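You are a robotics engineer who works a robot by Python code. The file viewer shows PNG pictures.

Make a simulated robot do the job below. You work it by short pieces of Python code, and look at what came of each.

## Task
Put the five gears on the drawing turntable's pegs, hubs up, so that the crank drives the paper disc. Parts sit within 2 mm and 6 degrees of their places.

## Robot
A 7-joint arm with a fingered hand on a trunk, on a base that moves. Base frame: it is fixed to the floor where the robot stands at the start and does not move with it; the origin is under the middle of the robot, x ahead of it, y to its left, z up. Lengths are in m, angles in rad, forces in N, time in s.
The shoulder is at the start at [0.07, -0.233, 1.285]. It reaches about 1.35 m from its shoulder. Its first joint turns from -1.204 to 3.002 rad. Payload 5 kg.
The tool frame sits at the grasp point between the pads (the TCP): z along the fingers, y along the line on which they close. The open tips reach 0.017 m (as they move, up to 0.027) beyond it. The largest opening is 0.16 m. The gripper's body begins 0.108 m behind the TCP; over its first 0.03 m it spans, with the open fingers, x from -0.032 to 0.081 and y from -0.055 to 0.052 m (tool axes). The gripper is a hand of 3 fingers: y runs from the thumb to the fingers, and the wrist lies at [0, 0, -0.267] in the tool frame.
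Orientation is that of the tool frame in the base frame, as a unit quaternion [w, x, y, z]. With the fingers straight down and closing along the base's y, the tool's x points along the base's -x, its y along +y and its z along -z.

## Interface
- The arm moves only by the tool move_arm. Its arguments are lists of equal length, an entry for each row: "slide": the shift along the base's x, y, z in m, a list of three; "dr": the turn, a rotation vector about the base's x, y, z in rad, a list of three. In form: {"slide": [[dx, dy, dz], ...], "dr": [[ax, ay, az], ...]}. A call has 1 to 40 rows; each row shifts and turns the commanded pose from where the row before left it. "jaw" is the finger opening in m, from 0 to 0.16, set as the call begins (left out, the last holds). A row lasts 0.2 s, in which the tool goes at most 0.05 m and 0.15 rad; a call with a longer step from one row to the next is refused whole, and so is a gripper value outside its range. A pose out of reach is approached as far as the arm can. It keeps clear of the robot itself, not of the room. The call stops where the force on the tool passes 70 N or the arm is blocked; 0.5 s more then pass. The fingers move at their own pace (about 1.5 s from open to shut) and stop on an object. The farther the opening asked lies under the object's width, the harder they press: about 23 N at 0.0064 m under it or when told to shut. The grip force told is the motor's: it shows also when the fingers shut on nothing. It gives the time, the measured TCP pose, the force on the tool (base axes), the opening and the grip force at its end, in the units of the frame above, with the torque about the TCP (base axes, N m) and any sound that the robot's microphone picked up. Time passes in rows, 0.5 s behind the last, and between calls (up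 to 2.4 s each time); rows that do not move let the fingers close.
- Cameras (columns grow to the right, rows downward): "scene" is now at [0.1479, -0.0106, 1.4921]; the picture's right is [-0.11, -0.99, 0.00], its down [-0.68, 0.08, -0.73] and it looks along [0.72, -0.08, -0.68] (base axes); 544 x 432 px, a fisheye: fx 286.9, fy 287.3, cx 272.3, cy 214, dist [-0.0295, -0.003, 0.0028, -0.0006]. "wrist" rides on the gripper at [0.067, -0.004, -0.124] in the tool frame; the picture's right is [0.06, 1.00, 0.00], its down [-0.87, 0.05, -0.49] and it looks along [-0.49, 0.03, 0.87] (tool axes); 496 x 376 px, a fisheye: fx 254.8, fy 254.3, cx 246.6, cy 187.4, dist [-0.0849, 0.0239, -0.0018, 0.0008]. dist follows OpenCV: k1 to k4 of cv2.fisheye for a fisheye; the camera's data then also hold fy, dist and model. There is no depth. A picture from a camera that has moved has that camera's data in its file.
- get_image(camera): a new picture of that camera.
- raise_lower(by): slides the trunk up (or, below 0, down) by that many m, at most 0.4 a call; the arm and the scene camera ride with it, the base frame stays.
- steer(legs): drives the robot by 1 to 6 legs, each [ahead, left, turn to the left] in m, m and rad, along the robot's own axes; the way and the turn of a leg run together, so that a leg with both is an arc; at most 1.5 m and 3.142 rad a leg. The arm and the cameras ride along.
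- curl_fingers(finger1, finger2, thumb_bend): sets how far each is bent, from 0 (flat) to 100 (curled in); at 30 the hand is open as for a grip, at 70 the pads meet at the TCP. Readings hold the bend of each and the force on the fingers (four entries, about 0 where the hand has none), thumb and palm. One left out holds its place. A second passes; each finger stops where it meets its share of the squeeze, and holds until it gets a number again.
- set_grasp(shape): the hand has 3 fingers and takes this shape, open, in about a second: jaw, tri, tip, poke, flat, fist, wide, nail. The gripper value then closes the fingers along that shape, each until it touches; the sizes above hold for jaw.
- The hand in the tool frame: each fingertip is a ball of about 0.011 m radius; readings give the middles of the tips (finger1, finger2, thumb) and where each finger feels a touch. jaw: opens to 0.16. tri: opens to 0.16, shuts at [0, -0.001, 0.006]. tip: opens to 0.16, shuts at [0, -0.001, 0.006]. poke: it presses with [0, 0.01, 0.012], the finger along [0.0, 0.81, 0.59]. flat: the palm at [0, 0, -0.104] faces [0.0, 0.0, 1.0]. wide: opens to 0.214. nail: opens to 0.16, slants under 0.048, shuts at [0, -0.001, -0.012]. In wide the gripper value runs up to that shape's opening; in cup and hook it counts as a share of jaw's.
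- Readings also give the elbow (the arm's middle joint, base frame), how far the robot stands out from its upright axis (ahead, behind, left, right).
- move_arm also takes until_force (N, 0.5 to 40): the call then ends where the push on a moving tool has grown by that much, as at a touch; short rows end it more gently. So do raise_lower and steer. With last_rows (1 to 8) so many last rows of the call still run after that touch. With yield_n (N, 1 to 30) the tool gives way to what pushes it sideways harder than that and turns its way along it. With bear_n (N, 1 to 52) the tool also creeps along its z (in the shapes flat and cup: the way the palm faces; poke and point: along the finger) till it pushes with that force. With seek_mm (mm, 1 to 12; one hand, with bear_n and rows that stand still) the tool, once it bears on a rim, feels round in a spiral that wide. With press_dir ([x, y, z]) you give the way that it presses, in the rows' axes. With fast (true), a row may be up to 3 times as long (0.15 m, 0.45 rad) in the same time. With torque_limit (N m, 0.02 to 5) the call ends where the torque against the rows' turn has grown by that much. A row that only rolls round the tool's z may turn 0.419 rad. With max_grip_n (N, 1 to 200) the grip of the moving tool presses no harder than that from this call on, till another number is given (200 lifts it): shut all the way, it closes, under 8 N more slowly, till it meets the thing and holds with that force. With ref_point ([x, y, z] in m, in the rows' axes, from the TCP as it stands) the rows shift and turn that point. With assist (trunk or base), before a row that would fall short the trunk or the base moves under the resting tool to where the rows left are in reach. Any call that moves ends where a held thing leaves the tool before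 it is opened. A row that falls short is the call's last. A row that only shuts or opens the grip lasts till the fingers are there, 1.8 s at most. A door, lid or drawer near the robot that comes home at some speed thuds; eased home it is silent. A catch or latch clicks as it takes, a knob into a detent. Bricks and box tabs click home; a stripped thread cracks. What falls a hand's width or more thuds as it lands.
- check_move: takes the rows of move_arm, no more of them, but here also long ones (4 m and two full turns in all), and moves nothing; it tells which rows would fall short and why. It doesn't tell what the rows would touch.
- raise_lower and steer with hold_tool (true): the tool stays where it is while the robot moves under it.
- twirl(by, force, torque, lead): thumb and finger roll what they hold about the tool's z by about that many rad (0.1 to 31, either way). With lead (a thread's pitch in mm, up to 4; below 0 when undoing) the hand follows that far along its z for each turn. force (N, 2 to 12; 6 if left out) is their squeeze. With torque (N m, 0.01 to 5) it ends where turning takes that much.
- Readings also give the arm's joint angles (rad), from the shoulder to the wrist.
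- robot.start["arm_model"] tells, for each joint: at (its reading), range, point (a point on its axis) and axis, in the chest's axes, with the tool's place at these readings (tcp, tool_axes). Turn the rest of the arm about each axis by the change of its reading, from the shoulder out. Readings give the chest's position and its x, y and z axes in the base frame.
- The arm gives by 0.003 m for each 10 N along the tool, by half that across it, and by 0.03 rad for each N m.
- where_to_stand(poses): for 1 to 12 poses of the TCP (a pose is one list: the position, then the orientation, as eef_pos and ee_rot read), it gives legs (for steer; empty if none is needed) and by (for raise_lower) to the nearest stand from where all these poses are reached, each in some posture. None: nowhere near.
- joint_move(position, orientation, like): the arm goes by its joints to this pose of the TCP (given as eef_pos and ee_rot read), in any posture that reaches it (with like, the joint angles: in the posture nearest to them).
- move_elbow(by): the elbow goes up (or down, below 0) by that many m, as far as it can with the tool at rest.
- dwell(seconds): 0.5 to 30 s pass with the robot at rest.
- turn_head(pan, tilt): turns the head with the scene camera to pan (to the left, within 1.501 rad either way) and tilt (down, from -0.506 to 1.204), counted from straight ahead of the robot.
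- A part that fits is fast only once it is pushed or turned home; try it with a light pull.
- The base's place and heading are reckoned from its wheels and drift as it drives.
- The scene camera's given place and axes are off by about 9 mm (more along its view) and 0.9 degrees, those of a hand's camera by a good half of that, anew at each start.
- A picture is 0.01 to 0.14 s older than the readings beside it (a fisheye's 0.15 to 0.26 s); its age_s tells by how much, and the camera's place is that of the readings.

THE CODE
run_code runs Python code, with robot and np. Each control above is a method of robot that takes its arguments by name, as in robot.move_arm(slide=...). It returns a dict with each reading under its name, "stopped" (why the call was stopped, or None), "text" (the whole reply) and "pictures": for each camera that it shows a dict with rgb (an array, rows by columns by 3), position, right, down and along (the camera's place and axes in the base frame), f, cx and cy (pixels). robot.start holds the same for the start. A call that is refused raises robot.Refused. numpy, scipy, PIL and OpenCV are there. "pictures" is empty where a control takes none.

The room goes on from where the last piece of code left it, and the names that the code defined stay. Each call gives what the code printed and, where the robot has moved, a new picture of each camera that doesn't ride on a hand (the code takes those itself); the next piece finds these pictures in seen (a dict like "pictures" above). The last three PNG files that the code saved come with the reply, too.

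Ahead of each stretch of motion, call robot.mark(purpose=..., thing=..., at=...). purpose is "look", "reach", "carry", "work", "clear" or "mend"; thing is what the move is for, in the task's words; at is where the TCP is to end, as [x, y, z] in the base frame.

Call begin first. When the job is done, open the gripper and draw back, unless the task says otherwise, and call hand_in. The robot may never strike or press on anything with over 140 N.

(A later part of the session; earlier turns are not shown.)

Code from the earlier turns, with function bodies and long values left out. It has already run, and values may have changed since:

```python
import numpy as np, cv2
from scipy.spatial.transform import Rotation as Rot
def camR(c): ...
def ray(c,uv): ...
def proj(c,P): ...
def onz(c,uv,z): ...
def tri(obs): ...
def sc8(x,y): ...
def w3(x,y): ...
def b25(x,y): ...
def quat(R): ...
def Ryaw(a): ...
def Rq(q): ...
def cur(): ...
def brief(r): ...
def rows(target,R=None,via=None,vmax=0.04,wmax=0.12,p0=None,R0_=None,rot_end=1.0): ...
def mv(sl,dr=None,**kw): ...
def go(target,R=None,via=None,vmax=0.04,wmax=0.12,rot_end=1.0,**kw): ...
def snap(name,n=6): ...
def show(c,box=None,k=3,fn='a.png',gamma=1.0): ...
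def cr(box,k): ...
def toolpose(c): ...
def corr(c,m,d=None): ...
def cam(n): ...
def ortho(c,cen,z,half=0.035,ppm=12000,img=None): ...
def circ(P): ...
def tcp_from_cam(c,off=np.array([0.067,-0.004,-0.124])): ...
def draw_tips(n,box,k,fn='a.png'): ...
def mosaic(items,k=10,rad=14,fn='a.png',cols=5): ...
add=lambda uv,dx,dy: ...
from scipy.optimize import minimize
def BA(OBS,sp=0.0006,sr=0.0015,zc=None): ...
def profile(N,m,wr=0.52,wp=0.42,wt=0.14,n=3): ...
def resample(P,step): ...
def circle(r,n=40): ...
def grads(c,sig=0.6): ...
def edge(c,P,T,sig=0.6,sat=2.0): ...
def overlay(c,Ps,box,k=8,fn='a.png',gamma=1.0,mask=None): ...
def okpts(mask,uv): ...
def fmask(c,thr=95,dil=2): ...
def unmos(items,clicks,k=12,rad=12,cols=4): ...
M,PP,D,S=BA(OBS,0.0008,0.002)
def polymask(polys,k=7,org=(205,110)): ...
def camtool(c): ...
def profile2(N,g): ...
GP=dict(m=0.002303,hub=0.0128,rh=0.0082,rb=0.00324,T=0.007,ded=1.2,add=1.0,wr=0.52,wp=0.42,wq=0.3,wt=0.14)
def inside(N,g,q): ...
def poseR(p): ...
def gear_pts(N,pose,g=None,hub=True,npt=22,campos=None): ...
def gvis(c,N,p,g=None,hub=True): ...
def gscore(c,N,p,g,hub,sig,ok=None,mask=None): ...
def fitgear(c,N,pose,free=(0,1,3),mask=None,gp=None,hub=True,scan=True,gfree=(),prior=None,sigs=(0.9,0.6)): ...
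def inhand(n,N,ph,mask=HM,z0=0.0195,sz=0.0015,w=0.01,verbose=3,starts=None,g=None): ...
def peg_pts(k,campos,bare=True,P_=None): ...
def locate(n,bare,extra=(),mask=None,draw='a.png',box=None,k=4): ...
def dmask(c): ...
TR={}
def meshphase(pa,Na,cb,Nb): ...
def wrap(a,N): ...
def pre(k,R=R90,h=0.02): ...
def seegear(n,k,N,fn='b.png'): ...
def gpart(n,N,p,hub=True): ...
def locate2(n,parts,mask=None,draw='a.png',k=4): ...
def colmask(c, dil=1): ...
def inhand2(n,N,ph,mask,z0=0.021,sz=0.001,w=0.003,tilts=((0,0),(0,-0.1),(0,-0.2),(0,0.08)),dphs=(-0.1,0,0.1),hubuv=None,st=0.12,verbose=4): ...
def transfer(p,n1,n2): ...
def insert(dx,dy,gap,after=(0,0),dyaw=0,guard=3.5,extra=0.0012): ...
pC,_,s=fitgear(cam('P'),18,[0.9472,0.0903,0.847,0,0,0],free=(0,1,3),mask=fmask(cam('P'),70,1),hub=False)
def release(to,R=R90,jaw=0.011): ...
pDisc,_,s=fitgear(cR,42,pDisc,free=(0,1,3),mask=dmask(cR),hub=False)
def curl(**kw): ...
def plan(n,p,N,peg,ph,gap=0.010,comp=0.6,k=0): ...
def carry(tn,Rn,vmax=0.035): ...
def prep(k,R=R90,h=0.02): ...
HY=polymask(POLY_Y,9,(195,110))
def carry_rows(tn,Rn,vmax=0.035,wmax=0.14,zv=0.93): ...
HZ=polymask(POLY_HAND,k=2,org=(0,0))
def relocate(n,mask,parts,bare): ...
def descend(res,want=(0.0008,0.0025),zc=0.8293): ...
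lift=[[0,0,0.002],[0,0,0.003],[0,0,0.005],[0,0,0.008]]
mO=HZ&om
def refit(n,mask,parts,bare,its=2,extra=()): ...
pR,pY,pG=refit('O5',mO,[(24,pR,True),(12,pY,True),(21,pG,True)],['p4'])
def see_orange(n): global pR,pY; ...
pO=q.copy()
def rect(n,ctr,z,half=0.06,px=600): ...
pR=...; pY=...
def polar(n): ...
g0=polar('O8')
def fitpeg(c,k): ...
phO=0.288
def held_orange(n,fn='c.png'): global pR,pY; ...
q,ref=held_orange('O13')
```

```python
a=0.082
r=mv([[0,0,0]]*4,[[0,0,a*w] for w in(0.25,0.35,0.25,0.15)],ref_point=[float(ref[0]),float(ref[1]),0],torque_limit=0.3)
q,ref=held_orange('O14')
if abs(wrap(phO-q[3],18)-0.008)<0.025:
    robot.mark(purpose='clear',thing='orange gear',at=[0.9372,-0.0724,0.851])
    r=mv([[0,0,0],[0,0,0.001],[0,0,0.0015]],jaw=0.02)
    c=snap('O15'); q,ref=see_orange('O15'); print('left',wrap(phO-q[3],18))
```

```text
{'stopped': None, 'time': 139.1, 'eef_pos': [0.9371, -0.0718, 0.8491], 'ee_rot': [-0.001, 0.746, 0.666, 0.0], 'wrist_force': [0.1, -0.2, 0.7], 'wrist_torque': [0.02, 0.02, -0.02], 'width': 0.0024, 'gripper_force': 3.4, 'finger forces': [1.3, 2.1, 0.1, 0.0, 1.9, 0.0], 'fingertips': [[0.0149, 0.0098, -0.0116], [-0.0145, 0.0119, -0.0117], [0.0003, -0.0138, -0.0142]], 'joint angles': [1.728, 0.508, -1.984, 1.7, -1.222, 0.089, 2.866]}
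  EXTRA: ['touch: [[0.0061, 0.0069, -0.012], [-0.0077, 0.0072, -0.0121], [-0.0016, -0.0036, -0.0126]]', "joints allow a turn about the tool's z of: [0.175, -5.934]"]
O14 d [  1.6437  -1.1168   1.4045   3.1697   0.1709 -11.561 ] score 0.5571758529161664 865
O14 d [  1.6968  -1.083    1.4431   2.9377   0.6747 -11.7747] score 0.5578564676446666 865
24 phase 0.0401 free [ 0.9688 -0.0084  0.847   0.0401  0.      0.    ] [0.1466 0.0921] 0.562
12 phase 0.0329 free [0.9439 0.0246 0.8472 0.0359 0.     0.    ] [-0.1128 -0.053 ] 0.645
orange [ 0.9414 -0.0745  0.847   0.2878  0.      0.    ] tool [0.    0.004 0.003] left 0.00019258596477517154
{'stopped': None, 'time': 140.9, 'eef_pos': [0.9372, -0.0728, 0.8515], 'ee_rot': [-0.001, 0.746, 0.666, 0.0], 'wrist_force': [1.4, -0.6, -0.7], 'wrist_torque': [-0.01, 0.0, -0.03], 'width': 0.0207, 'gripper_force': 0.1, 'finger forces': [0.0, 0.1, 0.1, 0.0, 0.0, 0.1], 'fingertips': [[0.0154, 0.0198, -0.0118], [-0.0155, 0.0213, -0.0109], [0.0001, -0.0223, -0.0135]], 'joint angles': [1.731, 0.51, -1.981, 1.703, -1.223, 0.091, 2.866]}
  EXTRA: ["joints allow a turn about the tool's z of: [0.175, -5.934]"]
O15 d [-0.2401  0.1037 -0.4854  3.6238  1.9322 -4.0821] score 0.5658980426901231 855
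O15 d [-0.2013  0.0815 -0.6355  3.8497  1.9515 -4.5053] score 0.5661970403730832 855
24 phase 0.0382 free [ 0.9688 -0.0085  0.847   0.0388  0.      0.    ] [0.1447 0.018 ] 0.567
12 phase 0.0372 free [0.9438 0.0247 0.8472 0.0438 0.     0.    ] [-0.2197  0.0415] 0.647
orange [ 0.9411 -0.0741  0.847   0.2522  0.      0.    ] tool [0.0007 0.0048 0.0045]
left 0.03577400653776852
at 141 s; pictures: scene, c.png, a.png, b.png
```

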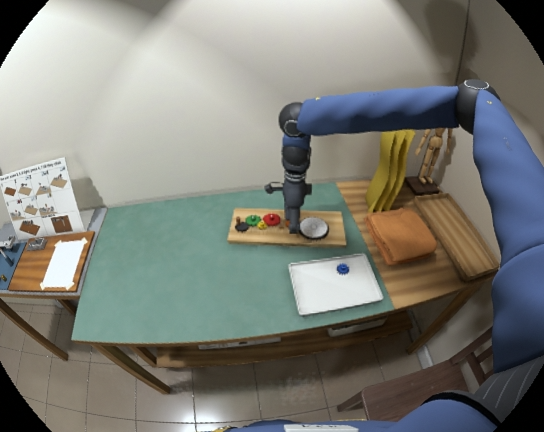

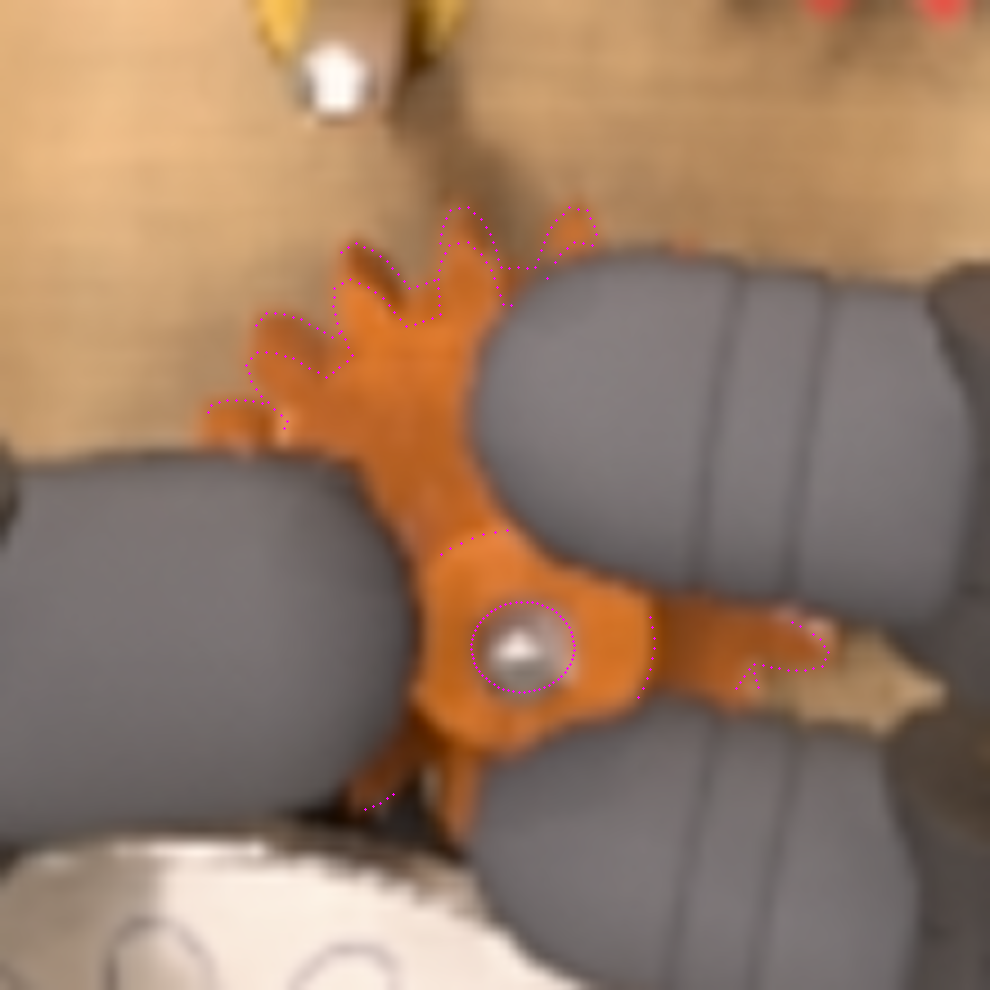

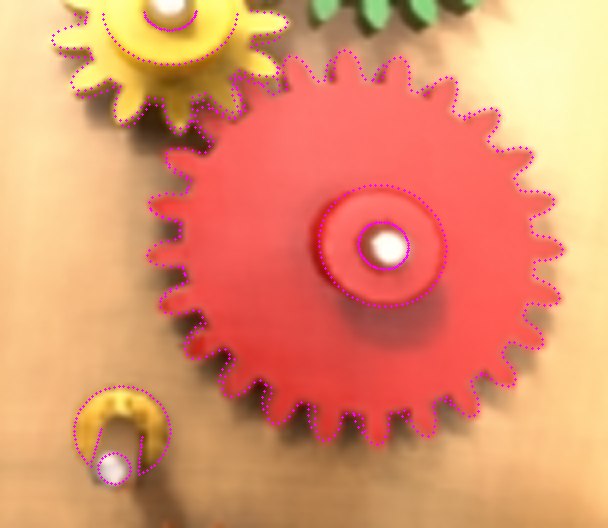

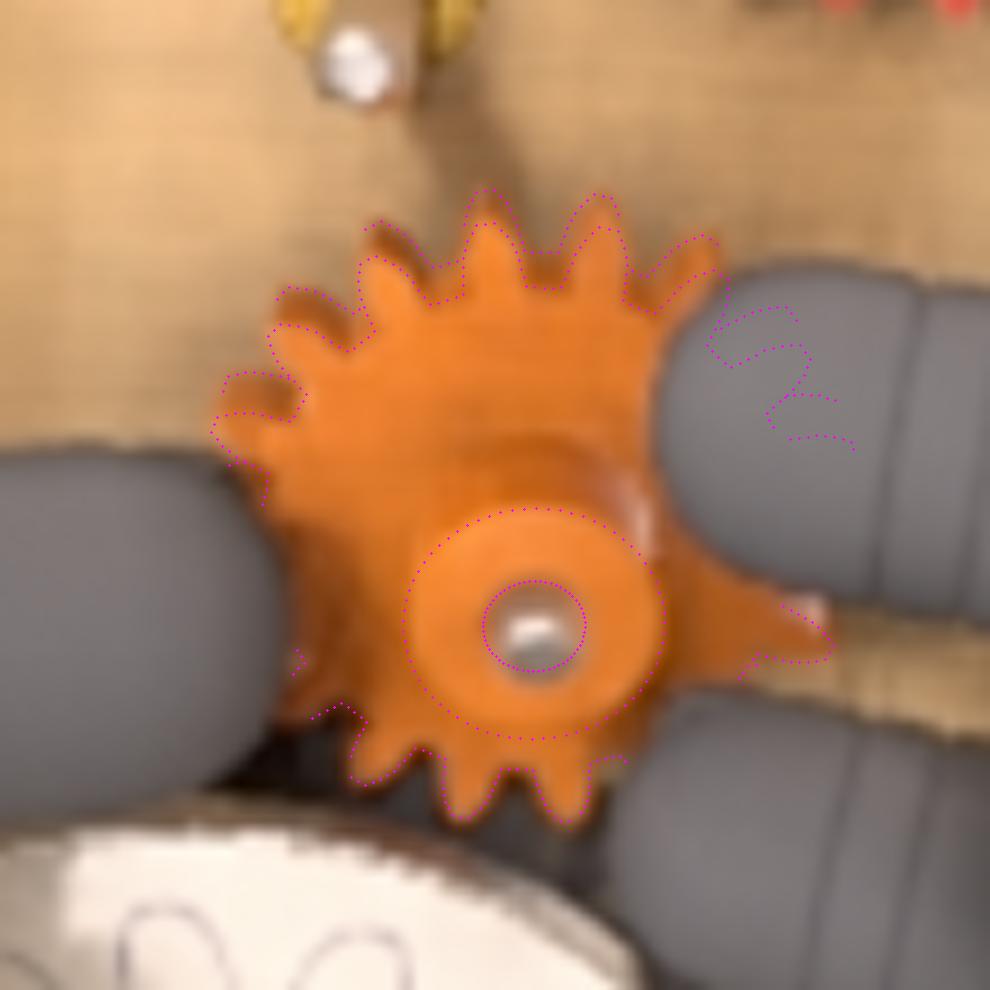

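```python
pO=q.copy()
Rg=Ryaw(np.radians(15))
tg=TR['b'][:3]-Rg@[0.0008,0.0025,0]; tg[2]=0.856
t,R=cur()
up=[[0,0,0.004],[0,0,0.009],[0,0,0.010]]
sl,dr=rows(tg+[0,0,0.010],Rg,via=[[t[0]-0.02,t[1]-0.01,0.92],[tg[0]+0.02,tg[1]+0.015,0.91]],vmax=0.04,wmax=0.148,p0=t+[0,0,0.023])
sl=up+sl+[[0,0,-0.006],[0,0,-0.003],[0,0,-0.001]]; dr=[[0,0,0]]*3+dr+[[0,0,0]]*3
chk=robot.check_move(slide=sl,dr=dr)['text']; print(len(sl),chk)
if 'every row is in reach' in chk:
    robot.mark(purpose='reach',thing='blue gear',at=[float(x) for x in tg])
    r=mv(sl,dr)
    c=snap('B1'); show(c,None,2,'a.png',0.8)
    res=seegear('B1','b',15)
```

```text
22 every row is in reach
fingertips at the last pose, as now bent (base frame): [[0.742, -0.182, 0.868], [0.771, -0.173, 0.867], [0.768, -0.219, 0.87]]
{'stopped': None, 'time': 145.6, 'eef_pos': [0.7621, -0.1982, 0.8551], 'ee_rot': [-0.002, -0.129, 0.992, 0.003], 'wrist_force': [1.0, -0.9, -0.1], 'wrist_torque': [0.03, 0.03, -0.02], 'width': 0.0207, 'gripper_force': 0.0, 'finger forces': [0.0, 0.0, 0.0, 0.1, 0.1, 0.0], 'fingertips': [[0.0154, 0.0198, -0.0118], [-0.0155, 0.0213, -0.0109], [0.0001, -0.0223, -0.0135]], 'joint angles': [1.908, 0.799, -2.199, 2.168, -1.127, -0.014, 1.033]}
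  EXTRA: ["joints allow a turn about the tool's z of: [1.92, -4.014]"]
z fixed [ 0.7572 -0.1956  0.8304  0.3049  0.      0.    ] 0.595 tool [0.0056 0.0028 0.026 ]
z free  [ 0.7589 -0.195   0.8264  0.3029  0.      0.    ] 0.6 tool [0.0038 0.0029 0.0301] tcp by cam [ 0.7632 -0.1971  0.8565]
at 146 s; pictures: scene, a.png, b.png
```

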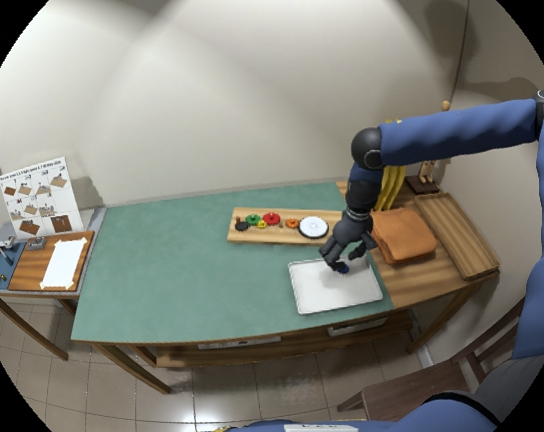

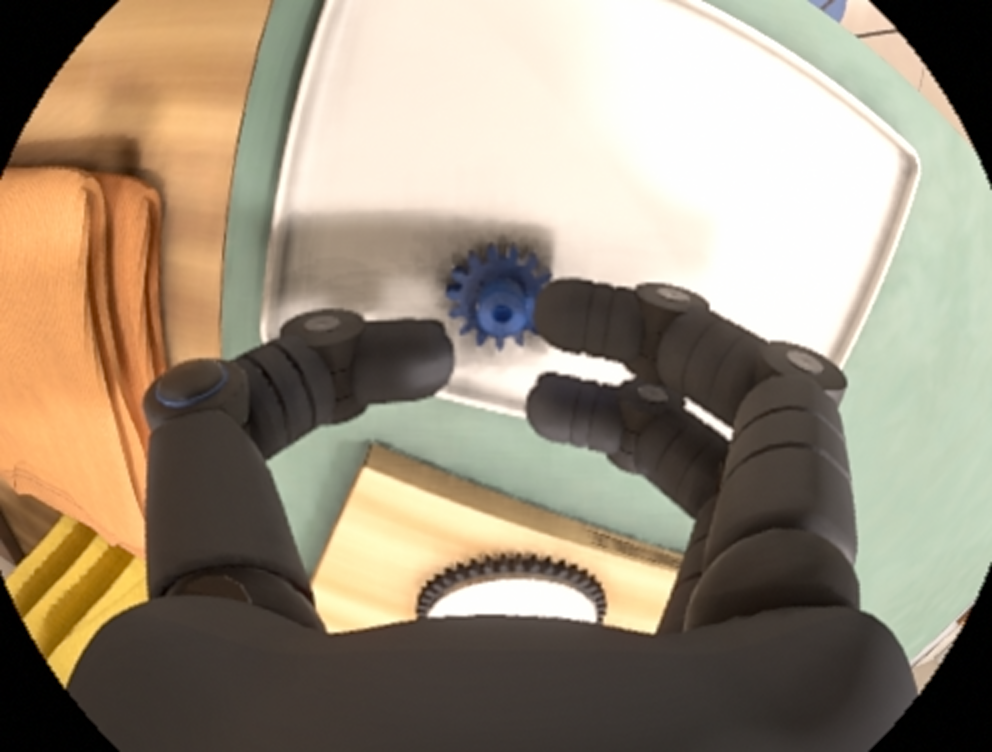

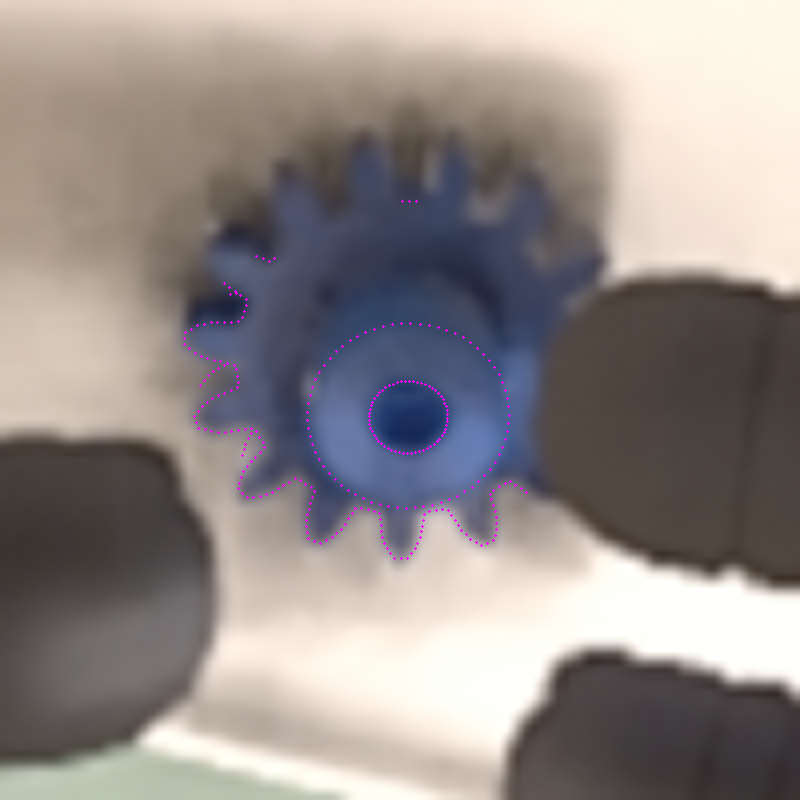

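```python
p,p2,t,R=res; p3=0.5*(p+p2)
sl,at=descend((p,p3,t,R),zc=0.8296)
sl=sl[:-1]
robot.mark(purpose='reach',thing='blue gear',at=[float(x) for x in at])
r=mv(sl,until_force=2.5,jaw=0.015)
c=snap('B2'); show(c,(195,110,305,220),9,'a.png',0.7)
def bluemask(c,dil=1):
    a=cv2.GaussianBlur(c['avg'],(0,0),0.6); mx=a.max(2); mn=a.min(2)
    f=((mx<125)&(a[...,2]-a[...,0]<10)&((mx-mn)<0.3*mx+2)).astype(np.uint8)
    f=cv2.morphologyEx(f,cv2.MORPH_OPEN,np.ones((9,9),np.uint8)); f=cv2.morphologyEx(f,cv2.MORPH_CLOSE,np.ones((3,3),np.uint8))
    return cv2.dilate(f,cv2.getStructuringElement(cv2.MORPH_ELLIPSE,(2*dil+1,2*dil+1)))==0
cc=cam('B2'); m_=bluemask(cc); t,R=camtool(cc)
q,_,s=fitgear(cc,15,p3,free=(0,1,2,3),mask=m_,scan=False); print(q,s,'tool',R.T@(q[:3]-t))
overlay(cc,[gvis(cc,15,q)],(195,110,305,220),9,'b.png',0.7,m_);
```

```text
shift [-0.0039 -0.0006 -0.    ] depth 0.025499999999999967
{'stopped': "stopped in row 10: the force on the tool changed by as much as was asked; the commanded pose now lies on the row's line, as far along as the tool got", 'time': 148.3, 'eef_pos': [0.7584, -0.1982, 0.8307], 'ee_rot': [-0.001, -0.129, 0.992, 0.003], 'wrist_force': [-0.6, 0.7, 1.0], 'wrist_torque': [0.03, 0.02, 0.0], 'width': 0.0147, 'gripper_force': 0.0, 'finger forces': [0.8, 0.0, 0.1, 0.0, 0.0, 0.0], 'fingertips': [[0.0149, 0.0182, -0.0103], [-0.0148, 0.0186, -0.0116], [0.0, -0.0189, -0.0122]], 'joint angles': [1.826, 0.815, -2.149, 2.155, -1.15, -0.063, 1.019]}
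  EXTRA: ['touch: [[0.0125, 0.0115, -0.0009], -, -]', "joints allow a turn about the tool's z of: [1.92, -4.014]", "stopped in row 10: the force on the tool changed by as much as was asked; the commanded pose now lies on the row's line, as far along as the tool got"]
[ 0.7587 -0.1954  0.825   0.2942  0.      0.    ] 0.5794779083678768 tool [-0.0007  0.0021  0.007 ]
at 148 s; pictures: scene, a.png, b.png
```

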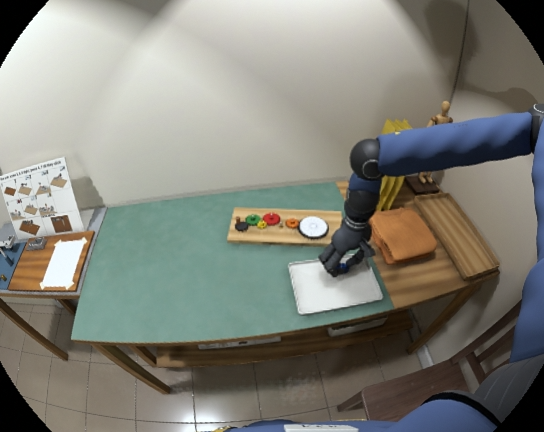

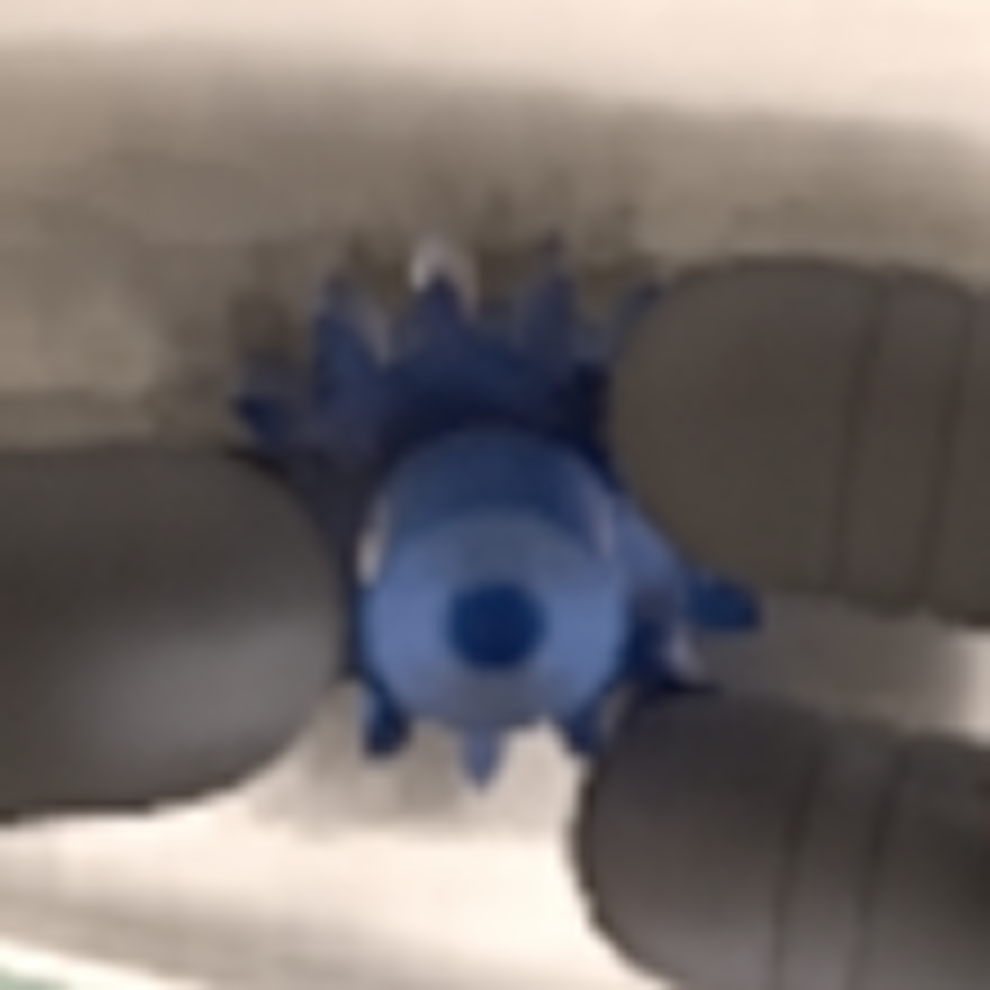

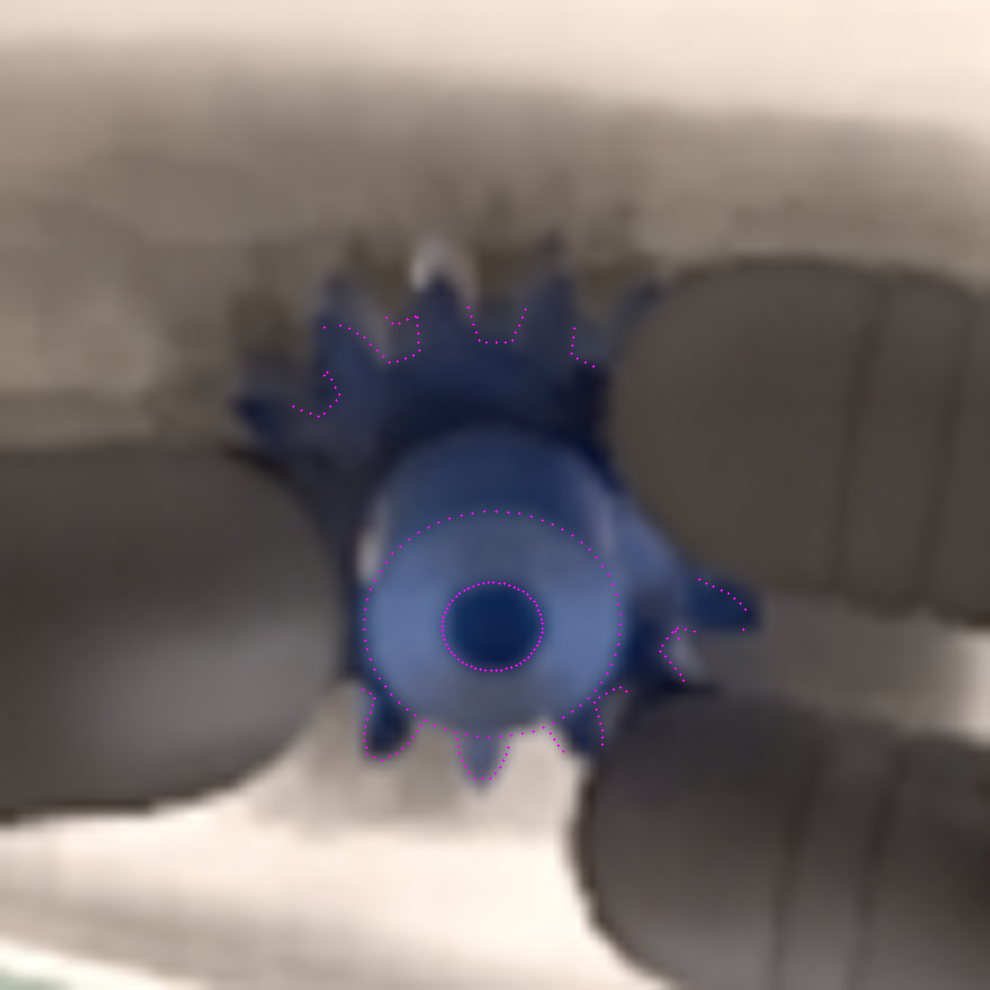

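```python
robot.mark(purpose='reach',thing='blue gear hub',at=[0.7584,-0.1982,0.8307])
r=mv([[0,0,0.0001]]+[[0,0,0]]*4,jaw=0.0,max_grip_n=8)
c=snap('B3'); show(c,(195,110,305,220),9,'a.png',0.7)
ff=r['finger forces']
if min(ff[0],ff[1],ff[4])>1.5:
    robot.mark(purpose='carry',thing='blue gear to its peg',at=[0.937,-0.037,0.881])
    r=mv(lift)
    c=snap('B4'); show(c,(195,110,305,220),9,'b.png',0.7)
```

```text
{'stopped': None, 'time': 149.8, 'eef_pos': [0.7584, -0.1983, 0.8303], 'ee_rot': [-0.001, -0.129, 0.992, 0.003], 'wrist_force': [0.3, -0.7, 0.7], 'wrist_torque': [-0.03, 0.01, -0.01], 'width': 0.0034, 'gripper_force': 5.5, 'finger forces': [2.7, 1.2, 0.0, 0.0, 3.2, 0.0], 'fingertips': [[0.0144, 0.0116, -0.0122], [-0.0149, 0.0098, -0.0116], [-0.0002, -0.0142, -0.0135]], 'joint angles': [1.826, 0.815, -2.149, 2.155, -1.15, -0.063, 1.019]}
  EXTRA: ['mean force: [0.2, -0.02, 0.58]', 'touch: [[0.0083, 0.0058, -0.0126], [-0.0074, 0.006, -0.0115], [0.0, -0.0052, -0.013]]', "joints allow a turn about the tool's z of: [1.92, -4.014]"]
at 150 s; pictures: scene, a.png
```

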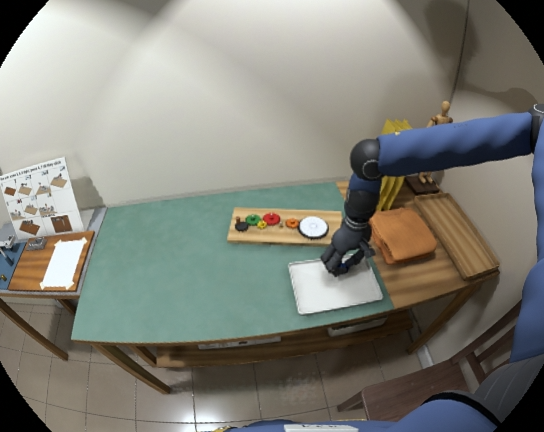

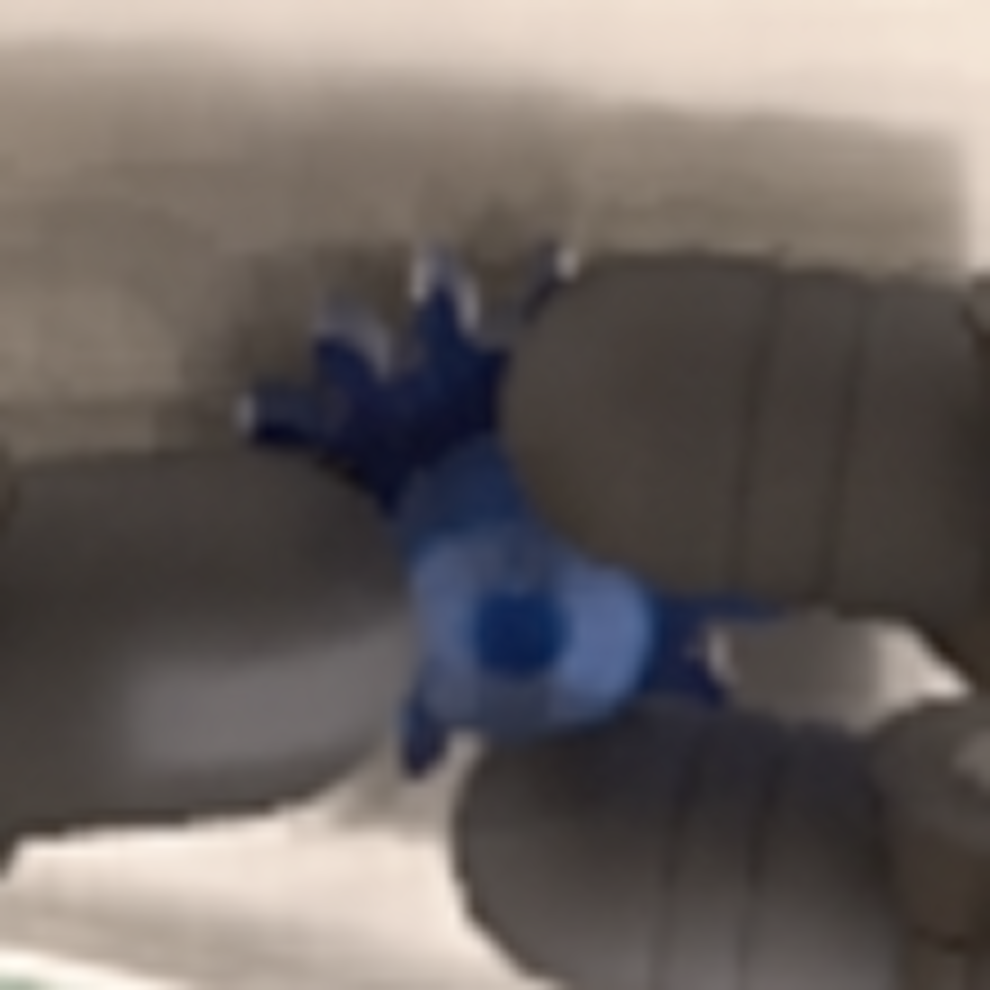

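```python
robot.mark(purpose='carry',thing='blue gear to its peg',at=[0.937,-0.037,0.881])
r=mv([[0,0,0.0005]]+lift)
c=snap('B4'); show(c,(195,110,305,220),9,'a.png',0.7)
cc=cam('B4'); m_=HY
pB4=inhand2('B4',15,0.34,m_,z0=0.003,sz=0.001,hubuv=cr((195,110),9)(522,634),tilts=((0,0),),dphs=(-0.08,-0.04,0,0.04,0.08))
overlay(cc,[gvis(cc,15,pB4)],(195,110,305,220),9,'b.png',0.7,m_);
```

```text
{'stopped': None, 'time': 151.3, 'eef_pos': [0.7575, -0.1986, 0.8497], 'ee_rot': [-0.001, -0.129, 0.992, 0.003], 'wrist_force': [-0.1, -0.1, 0.7], 'wrist_torque': [0.03, -0.01, -0.01], 'width': 0.0011, 'gripper_force': 8.2, 'finger forces': [5.9, 1.8, 0.0, 0.1, 5.5, 0.0], 'fingertips': [[0.0154, 0.011, -0.0112], [-0.0147, 0.0078, -0.0118], [-0.0005, -0.013, -0.0146]], 'joint angles': [1.85, 0.822, -2.133, 2.169, -1.171, -0.038, 1.028]}
  EXTRA: ['touch: [[0.0088, 0.0069, -0.0117], [-0.0053, 0.0073, -0.0118], [0.0017, -0.0037, -0.0119]]', "joints allow a turn about the tool's z of: [1.92, -4.014]"]
B4 0.5298 [ 0.7587 -0.1934  0.8472  0.4999 -0.0174 -0.0468] tool [0.0008 0.0042 0.0031] bottom [ 0.7591 -0.1935  0.8398]
B4 0.5198 [ 0.7586 -0.1934  0.8473  0.4968 -0.0177 -0.0434] tool [0.0009 0.0041 0.0031] bottom [ 0.759  -0.1936  0.8399]
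B4 0.3923 [ 0.758  -0.1936  0.8476  0.3226 -0.0285 -0.003 ] tool [0.0016 0.0041 0.0027] bottom [ 0.758  -0.1938  0.8402]
B4 0.3922 [ 0.758  -0.1936  0.8476  0.3225 -0.0284 -0.0027] tool [0.0016 0.0041 0.0028] bottom [ 0.758  -0.1938  0.8402]
at 151 s; pictures: scene, a.png, b.png
```

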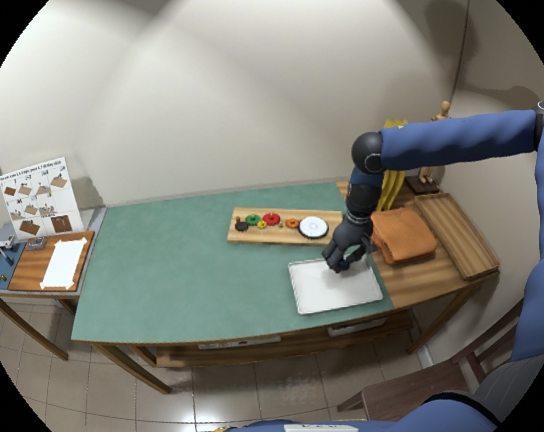

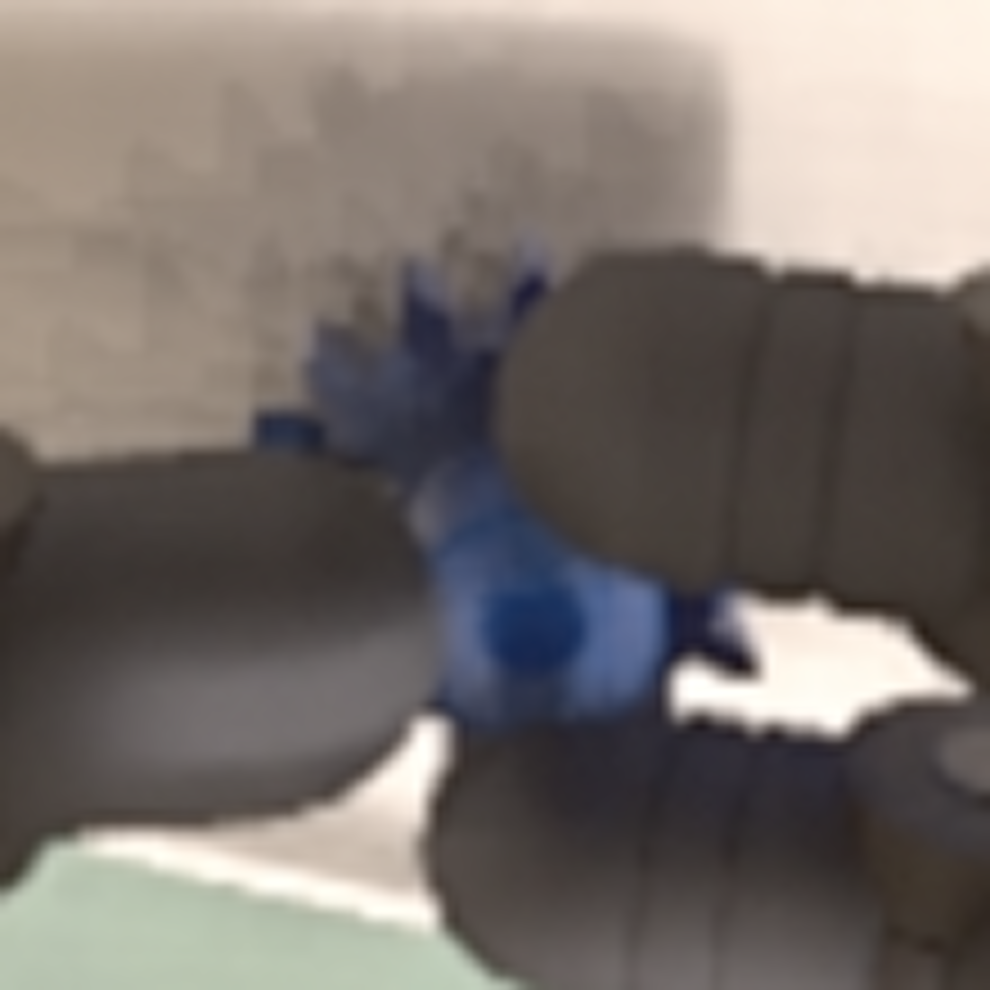

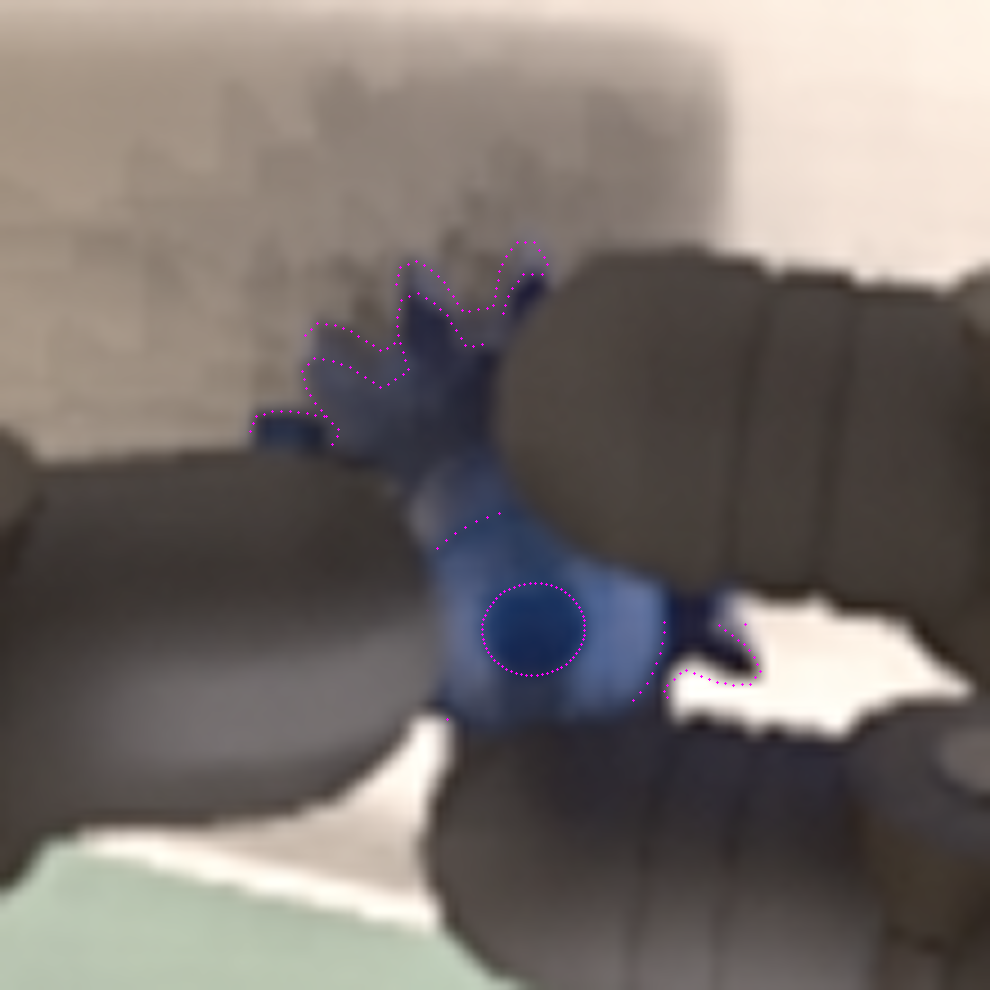

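```python
dyaw=0.23-pB4[3]+3*2*np.pi/15
t0,R0c=cur(); Rn=Rot.from_rotvec([0,0,dyaw]).as_matrix()@R0c
tn=PP['p4t']-Rn@[0.0006,0.0040,0]; tn[2]=0.8815; print(np.degrees(dyaw),tn)
sl,dr=rows(tn+[0,0,0.016],Rn,via=[[t0[0],t0[1],0.925],[tn[0]-0.015,tn[1]-0.015,0.935]],vmax=0.035,wmax=0.14)
sl+=[[0,0,-0.007],[0,0,-0.005],[0,0,-0.003],[0,0,-0.001]]; dr+=[[0,0,0]]*4
print(np.cumsum(sl,0)+t0)
chk=robot.check_move(slide=sl,dr=dr)['text']; print(chk)
if 'every row is in reach' in chk:
    robot.mark(purpose='carry',thing='blue gear to its peg',at=[float(x) for x in tn])
    r=mv(sl,dr)
    c=snap('B5'); show(c,None,2,'c.png',0.8); show(c,(195,110,305,220),9,'b.png',0.8)
```

```text
56.53477185574307 [ 0.9376 -0.0372  0.8815]
[[ 0.7588 -0.1974  0.861 ]
 [ 0.7681 -0.1892  0.88  ]
 [ 0.7898 -0.1699  0.8982]
 [ 0.8141 -0.1483  0.9091]
 [ 0.8393 -0.1258  0.9155]
 [ 0.8649 -0.103   0.9184]
 [ 0.8905 -0.0801  0.9181]
 [ 0.9158 -0.0573  0.9133]
 [ 0.9316 -0.0429  0.9053]
 [ 0.9376 -0.0372  0.8975]
 [ 0.9376 -0.0372  0.8905]
 [ 0.9376 -0.0372  0.8855]
 [ 0.9376 -0.0372  0.8825]
 [ 0.9376 -0.0372  0.8815]]
every row is in reach
fingertips at the last pose, as now bent (base frame): [[0.923, -0.047, 0.893], [0.936, -0.02, 0.894], [0.951, -0.041, 0.896]]
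{'stopped': None, 'time': 154.3, 'eef_pos': [0.9379, -0.037, 0.881], 'ee_rot': [-0.001, -0.581, 0.814, 0.0], 'wrist_force': [-0.1, -0.6, -0.4], 'wrist_torque': [0.0, -0.01, 0.02], 'width': 0.0011, 'gripper_force': 8.1, 'finger forces': [6.4, 2.1, 0.0, 0.1, 6.2, 0.0], 'fingertips': [[0.0146, 0.011, -0.0119], [-0.0147, 0.0078, -0.0118], [-0.0005, -0.013, -0.0146]], 'joint angles': [1.859, 0.419, -2.112, 1.716, -1.121, 0.197, 0.03]}
  EXTRA: ['touch: [[0.009, 0.0061, -0.0117], [-0.0061, 0.0073, -0.0122], [0.0012, -0.0041, -0.0125]]', "joints allow a turn about the tool's z of: [2.967, -3.142]"]
at 154 s; pictures: scene, c.png, b.png
```

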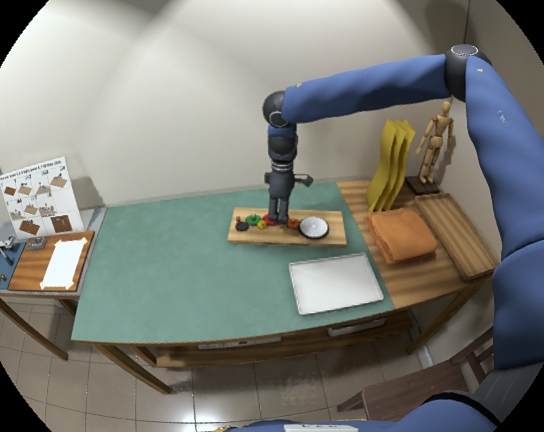

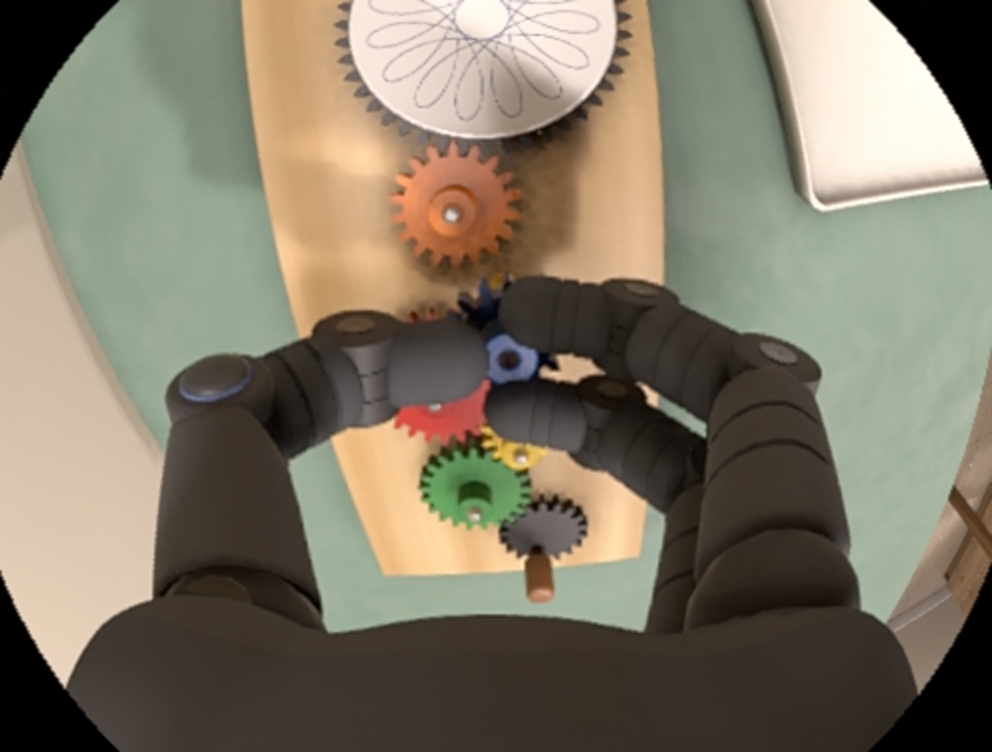

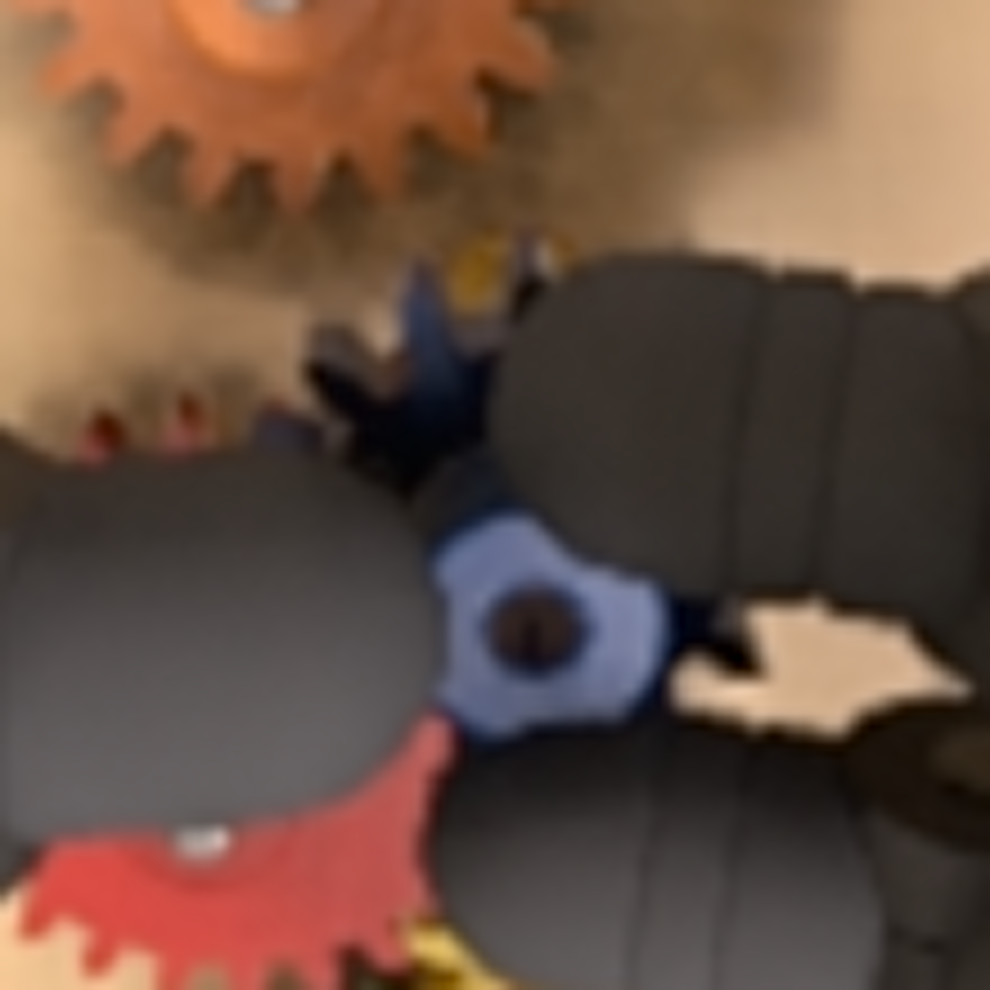

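```python
bm=polymask([[(450,300),(480,270),(530,265),(570,340),(570,385),(480,390)]],k=2,org=(0,0))
hm=polymask([[(520,545),(558,545),(558,610),(520,610)]],k=2,org=(0,0))
mB=HZ&bm&hm
pO[:2]=[0.9413,-0.0740]; pO[3]=0.255
locate('B5',[],extra=[gpart('B5',18,pO),gpart('B5',24,pR),gpart('B5',21,pG)],mask=mB)
cc=cam('B5')
pC=fitgear(cc,18,pC,free=(3,),mask=mB,hub=False,scan=True)[0]; pD=fitgear(cc,42,pDisc,free=(3,),mask=mB,hub=False,scan=True)[0]; print(pC,pD)
out=refit('B5',mB,[(18,pO,True),(24,pR,True),(21,pG,True),(12,pY,True),(18,pC,False)],[])
cc=cam('B5')
q,_,s=fitgear(cc,42,pD,mask=mB,hub=False,scan=False); print('disc',q,(q-pD)[:2]*1000,s)
pt=transfer(pB4,'B4','B5'); print('transfer',pt,'bottom',pt[:3]+poseR(pt)@[0,0,-GP['T']],'p4t',PP['p4t'])
pB5=inhand2('B5',15,pt[3],HY,z0=0.0028,sz=0.001,hubuv=cr((195,110),9)(535,630),tilts=((0,0),(0.03,-0.03)),dphs=(-0.04,0,0.04))
overlay(cc,[gvis(cc,15,pB5)],(195,110,305,220),9,'b.png',0.7,HY);
```

```text
B5 d [-1.3821 -0.6054  2.1275 -4.3891 -1.4019 -3.558 ] score 0.5418643844268151 1104
[ 0.9473  0.0904  0.847  -0.0068  0.      0.    ] [ 0.9139 -0.1375  0.847   0.124   0.      0.    ]
B5 d [-1.1557 -0.6225  2.5614 -4.4116  0.5256 -4.8209] score 0.571997654689371 1508
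B5 d [-1.0231 -0.6475  2.5704 -4.1975  1.3519 -4.7828] score 0.5739042946810674 1511
18 phase 0.2545 free [ 0.9412 -0.074   0.847   0.2548  0.      0.    ] [-0.0539  0.0109] 0.499
24 phase 0.0462 free [ 0.9687 -0.0082  0.847   0.0432  0.      0.    ] [-0.0076  0.2583] 0.577
21 phase 0.2538 free [0.9715 0.0516 0.8473 0.2549 0.     0.    ] [0.1534 0.2631] 0.627
12 phase 0.0591 free [0.9439 0.0239 0.8472 0.1234 0.     0.    ] [-0.1183 -0.8124] 0.702
18 phase -0.0089 free [ 0.947   0.0901  0.847  -0.018   0.      0.    ] [-0.3492 -0.3152] 0.689
disc [ 0.9132 -0.1378  0.847   0.12    0.      0.    ] [-0.699  -0.3686] 0.5660540784637457
transfer [ 0.9343 -0.0352  0.8816  1.4779  0.0216 -0.0408] bottom [ 0.9346 -0.0351  0.8742] p4t [ 0.9336 -0.0365  0.8632]
B5 0.7473 [ 0.9338 -0.035   0.8815  1.4925  0.0125 -0.014 ] tool [0.0007 0.0047 0.0032] bottom [ 0.9339 -0.0349  0.8741]
B5 0.7467 [ 0.9338 -0.035   0.8815  1.4953  0.0128 -0.0112] tool [0.0007 0.0047 0.0032] bottom [ 0.9339 -0.0349  0.8741]
B5 0.7464 [ 0.9338 -0.035   0.8815  1.4936  0.0124 -0.0128] tool [0.0007 0.0047 0.0033] bottom [ 0.9339 -0.0349  0.8741]
B5 0.7463 [ 0.9338 -0.035   0.8815  1.4925  0.0127 -0.0145] tool [0.0007 0.0047 0.0032] bottom [ 0.9339 -0.0349  0.8741]
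at 154 s; pictures: a.png, b.png
```

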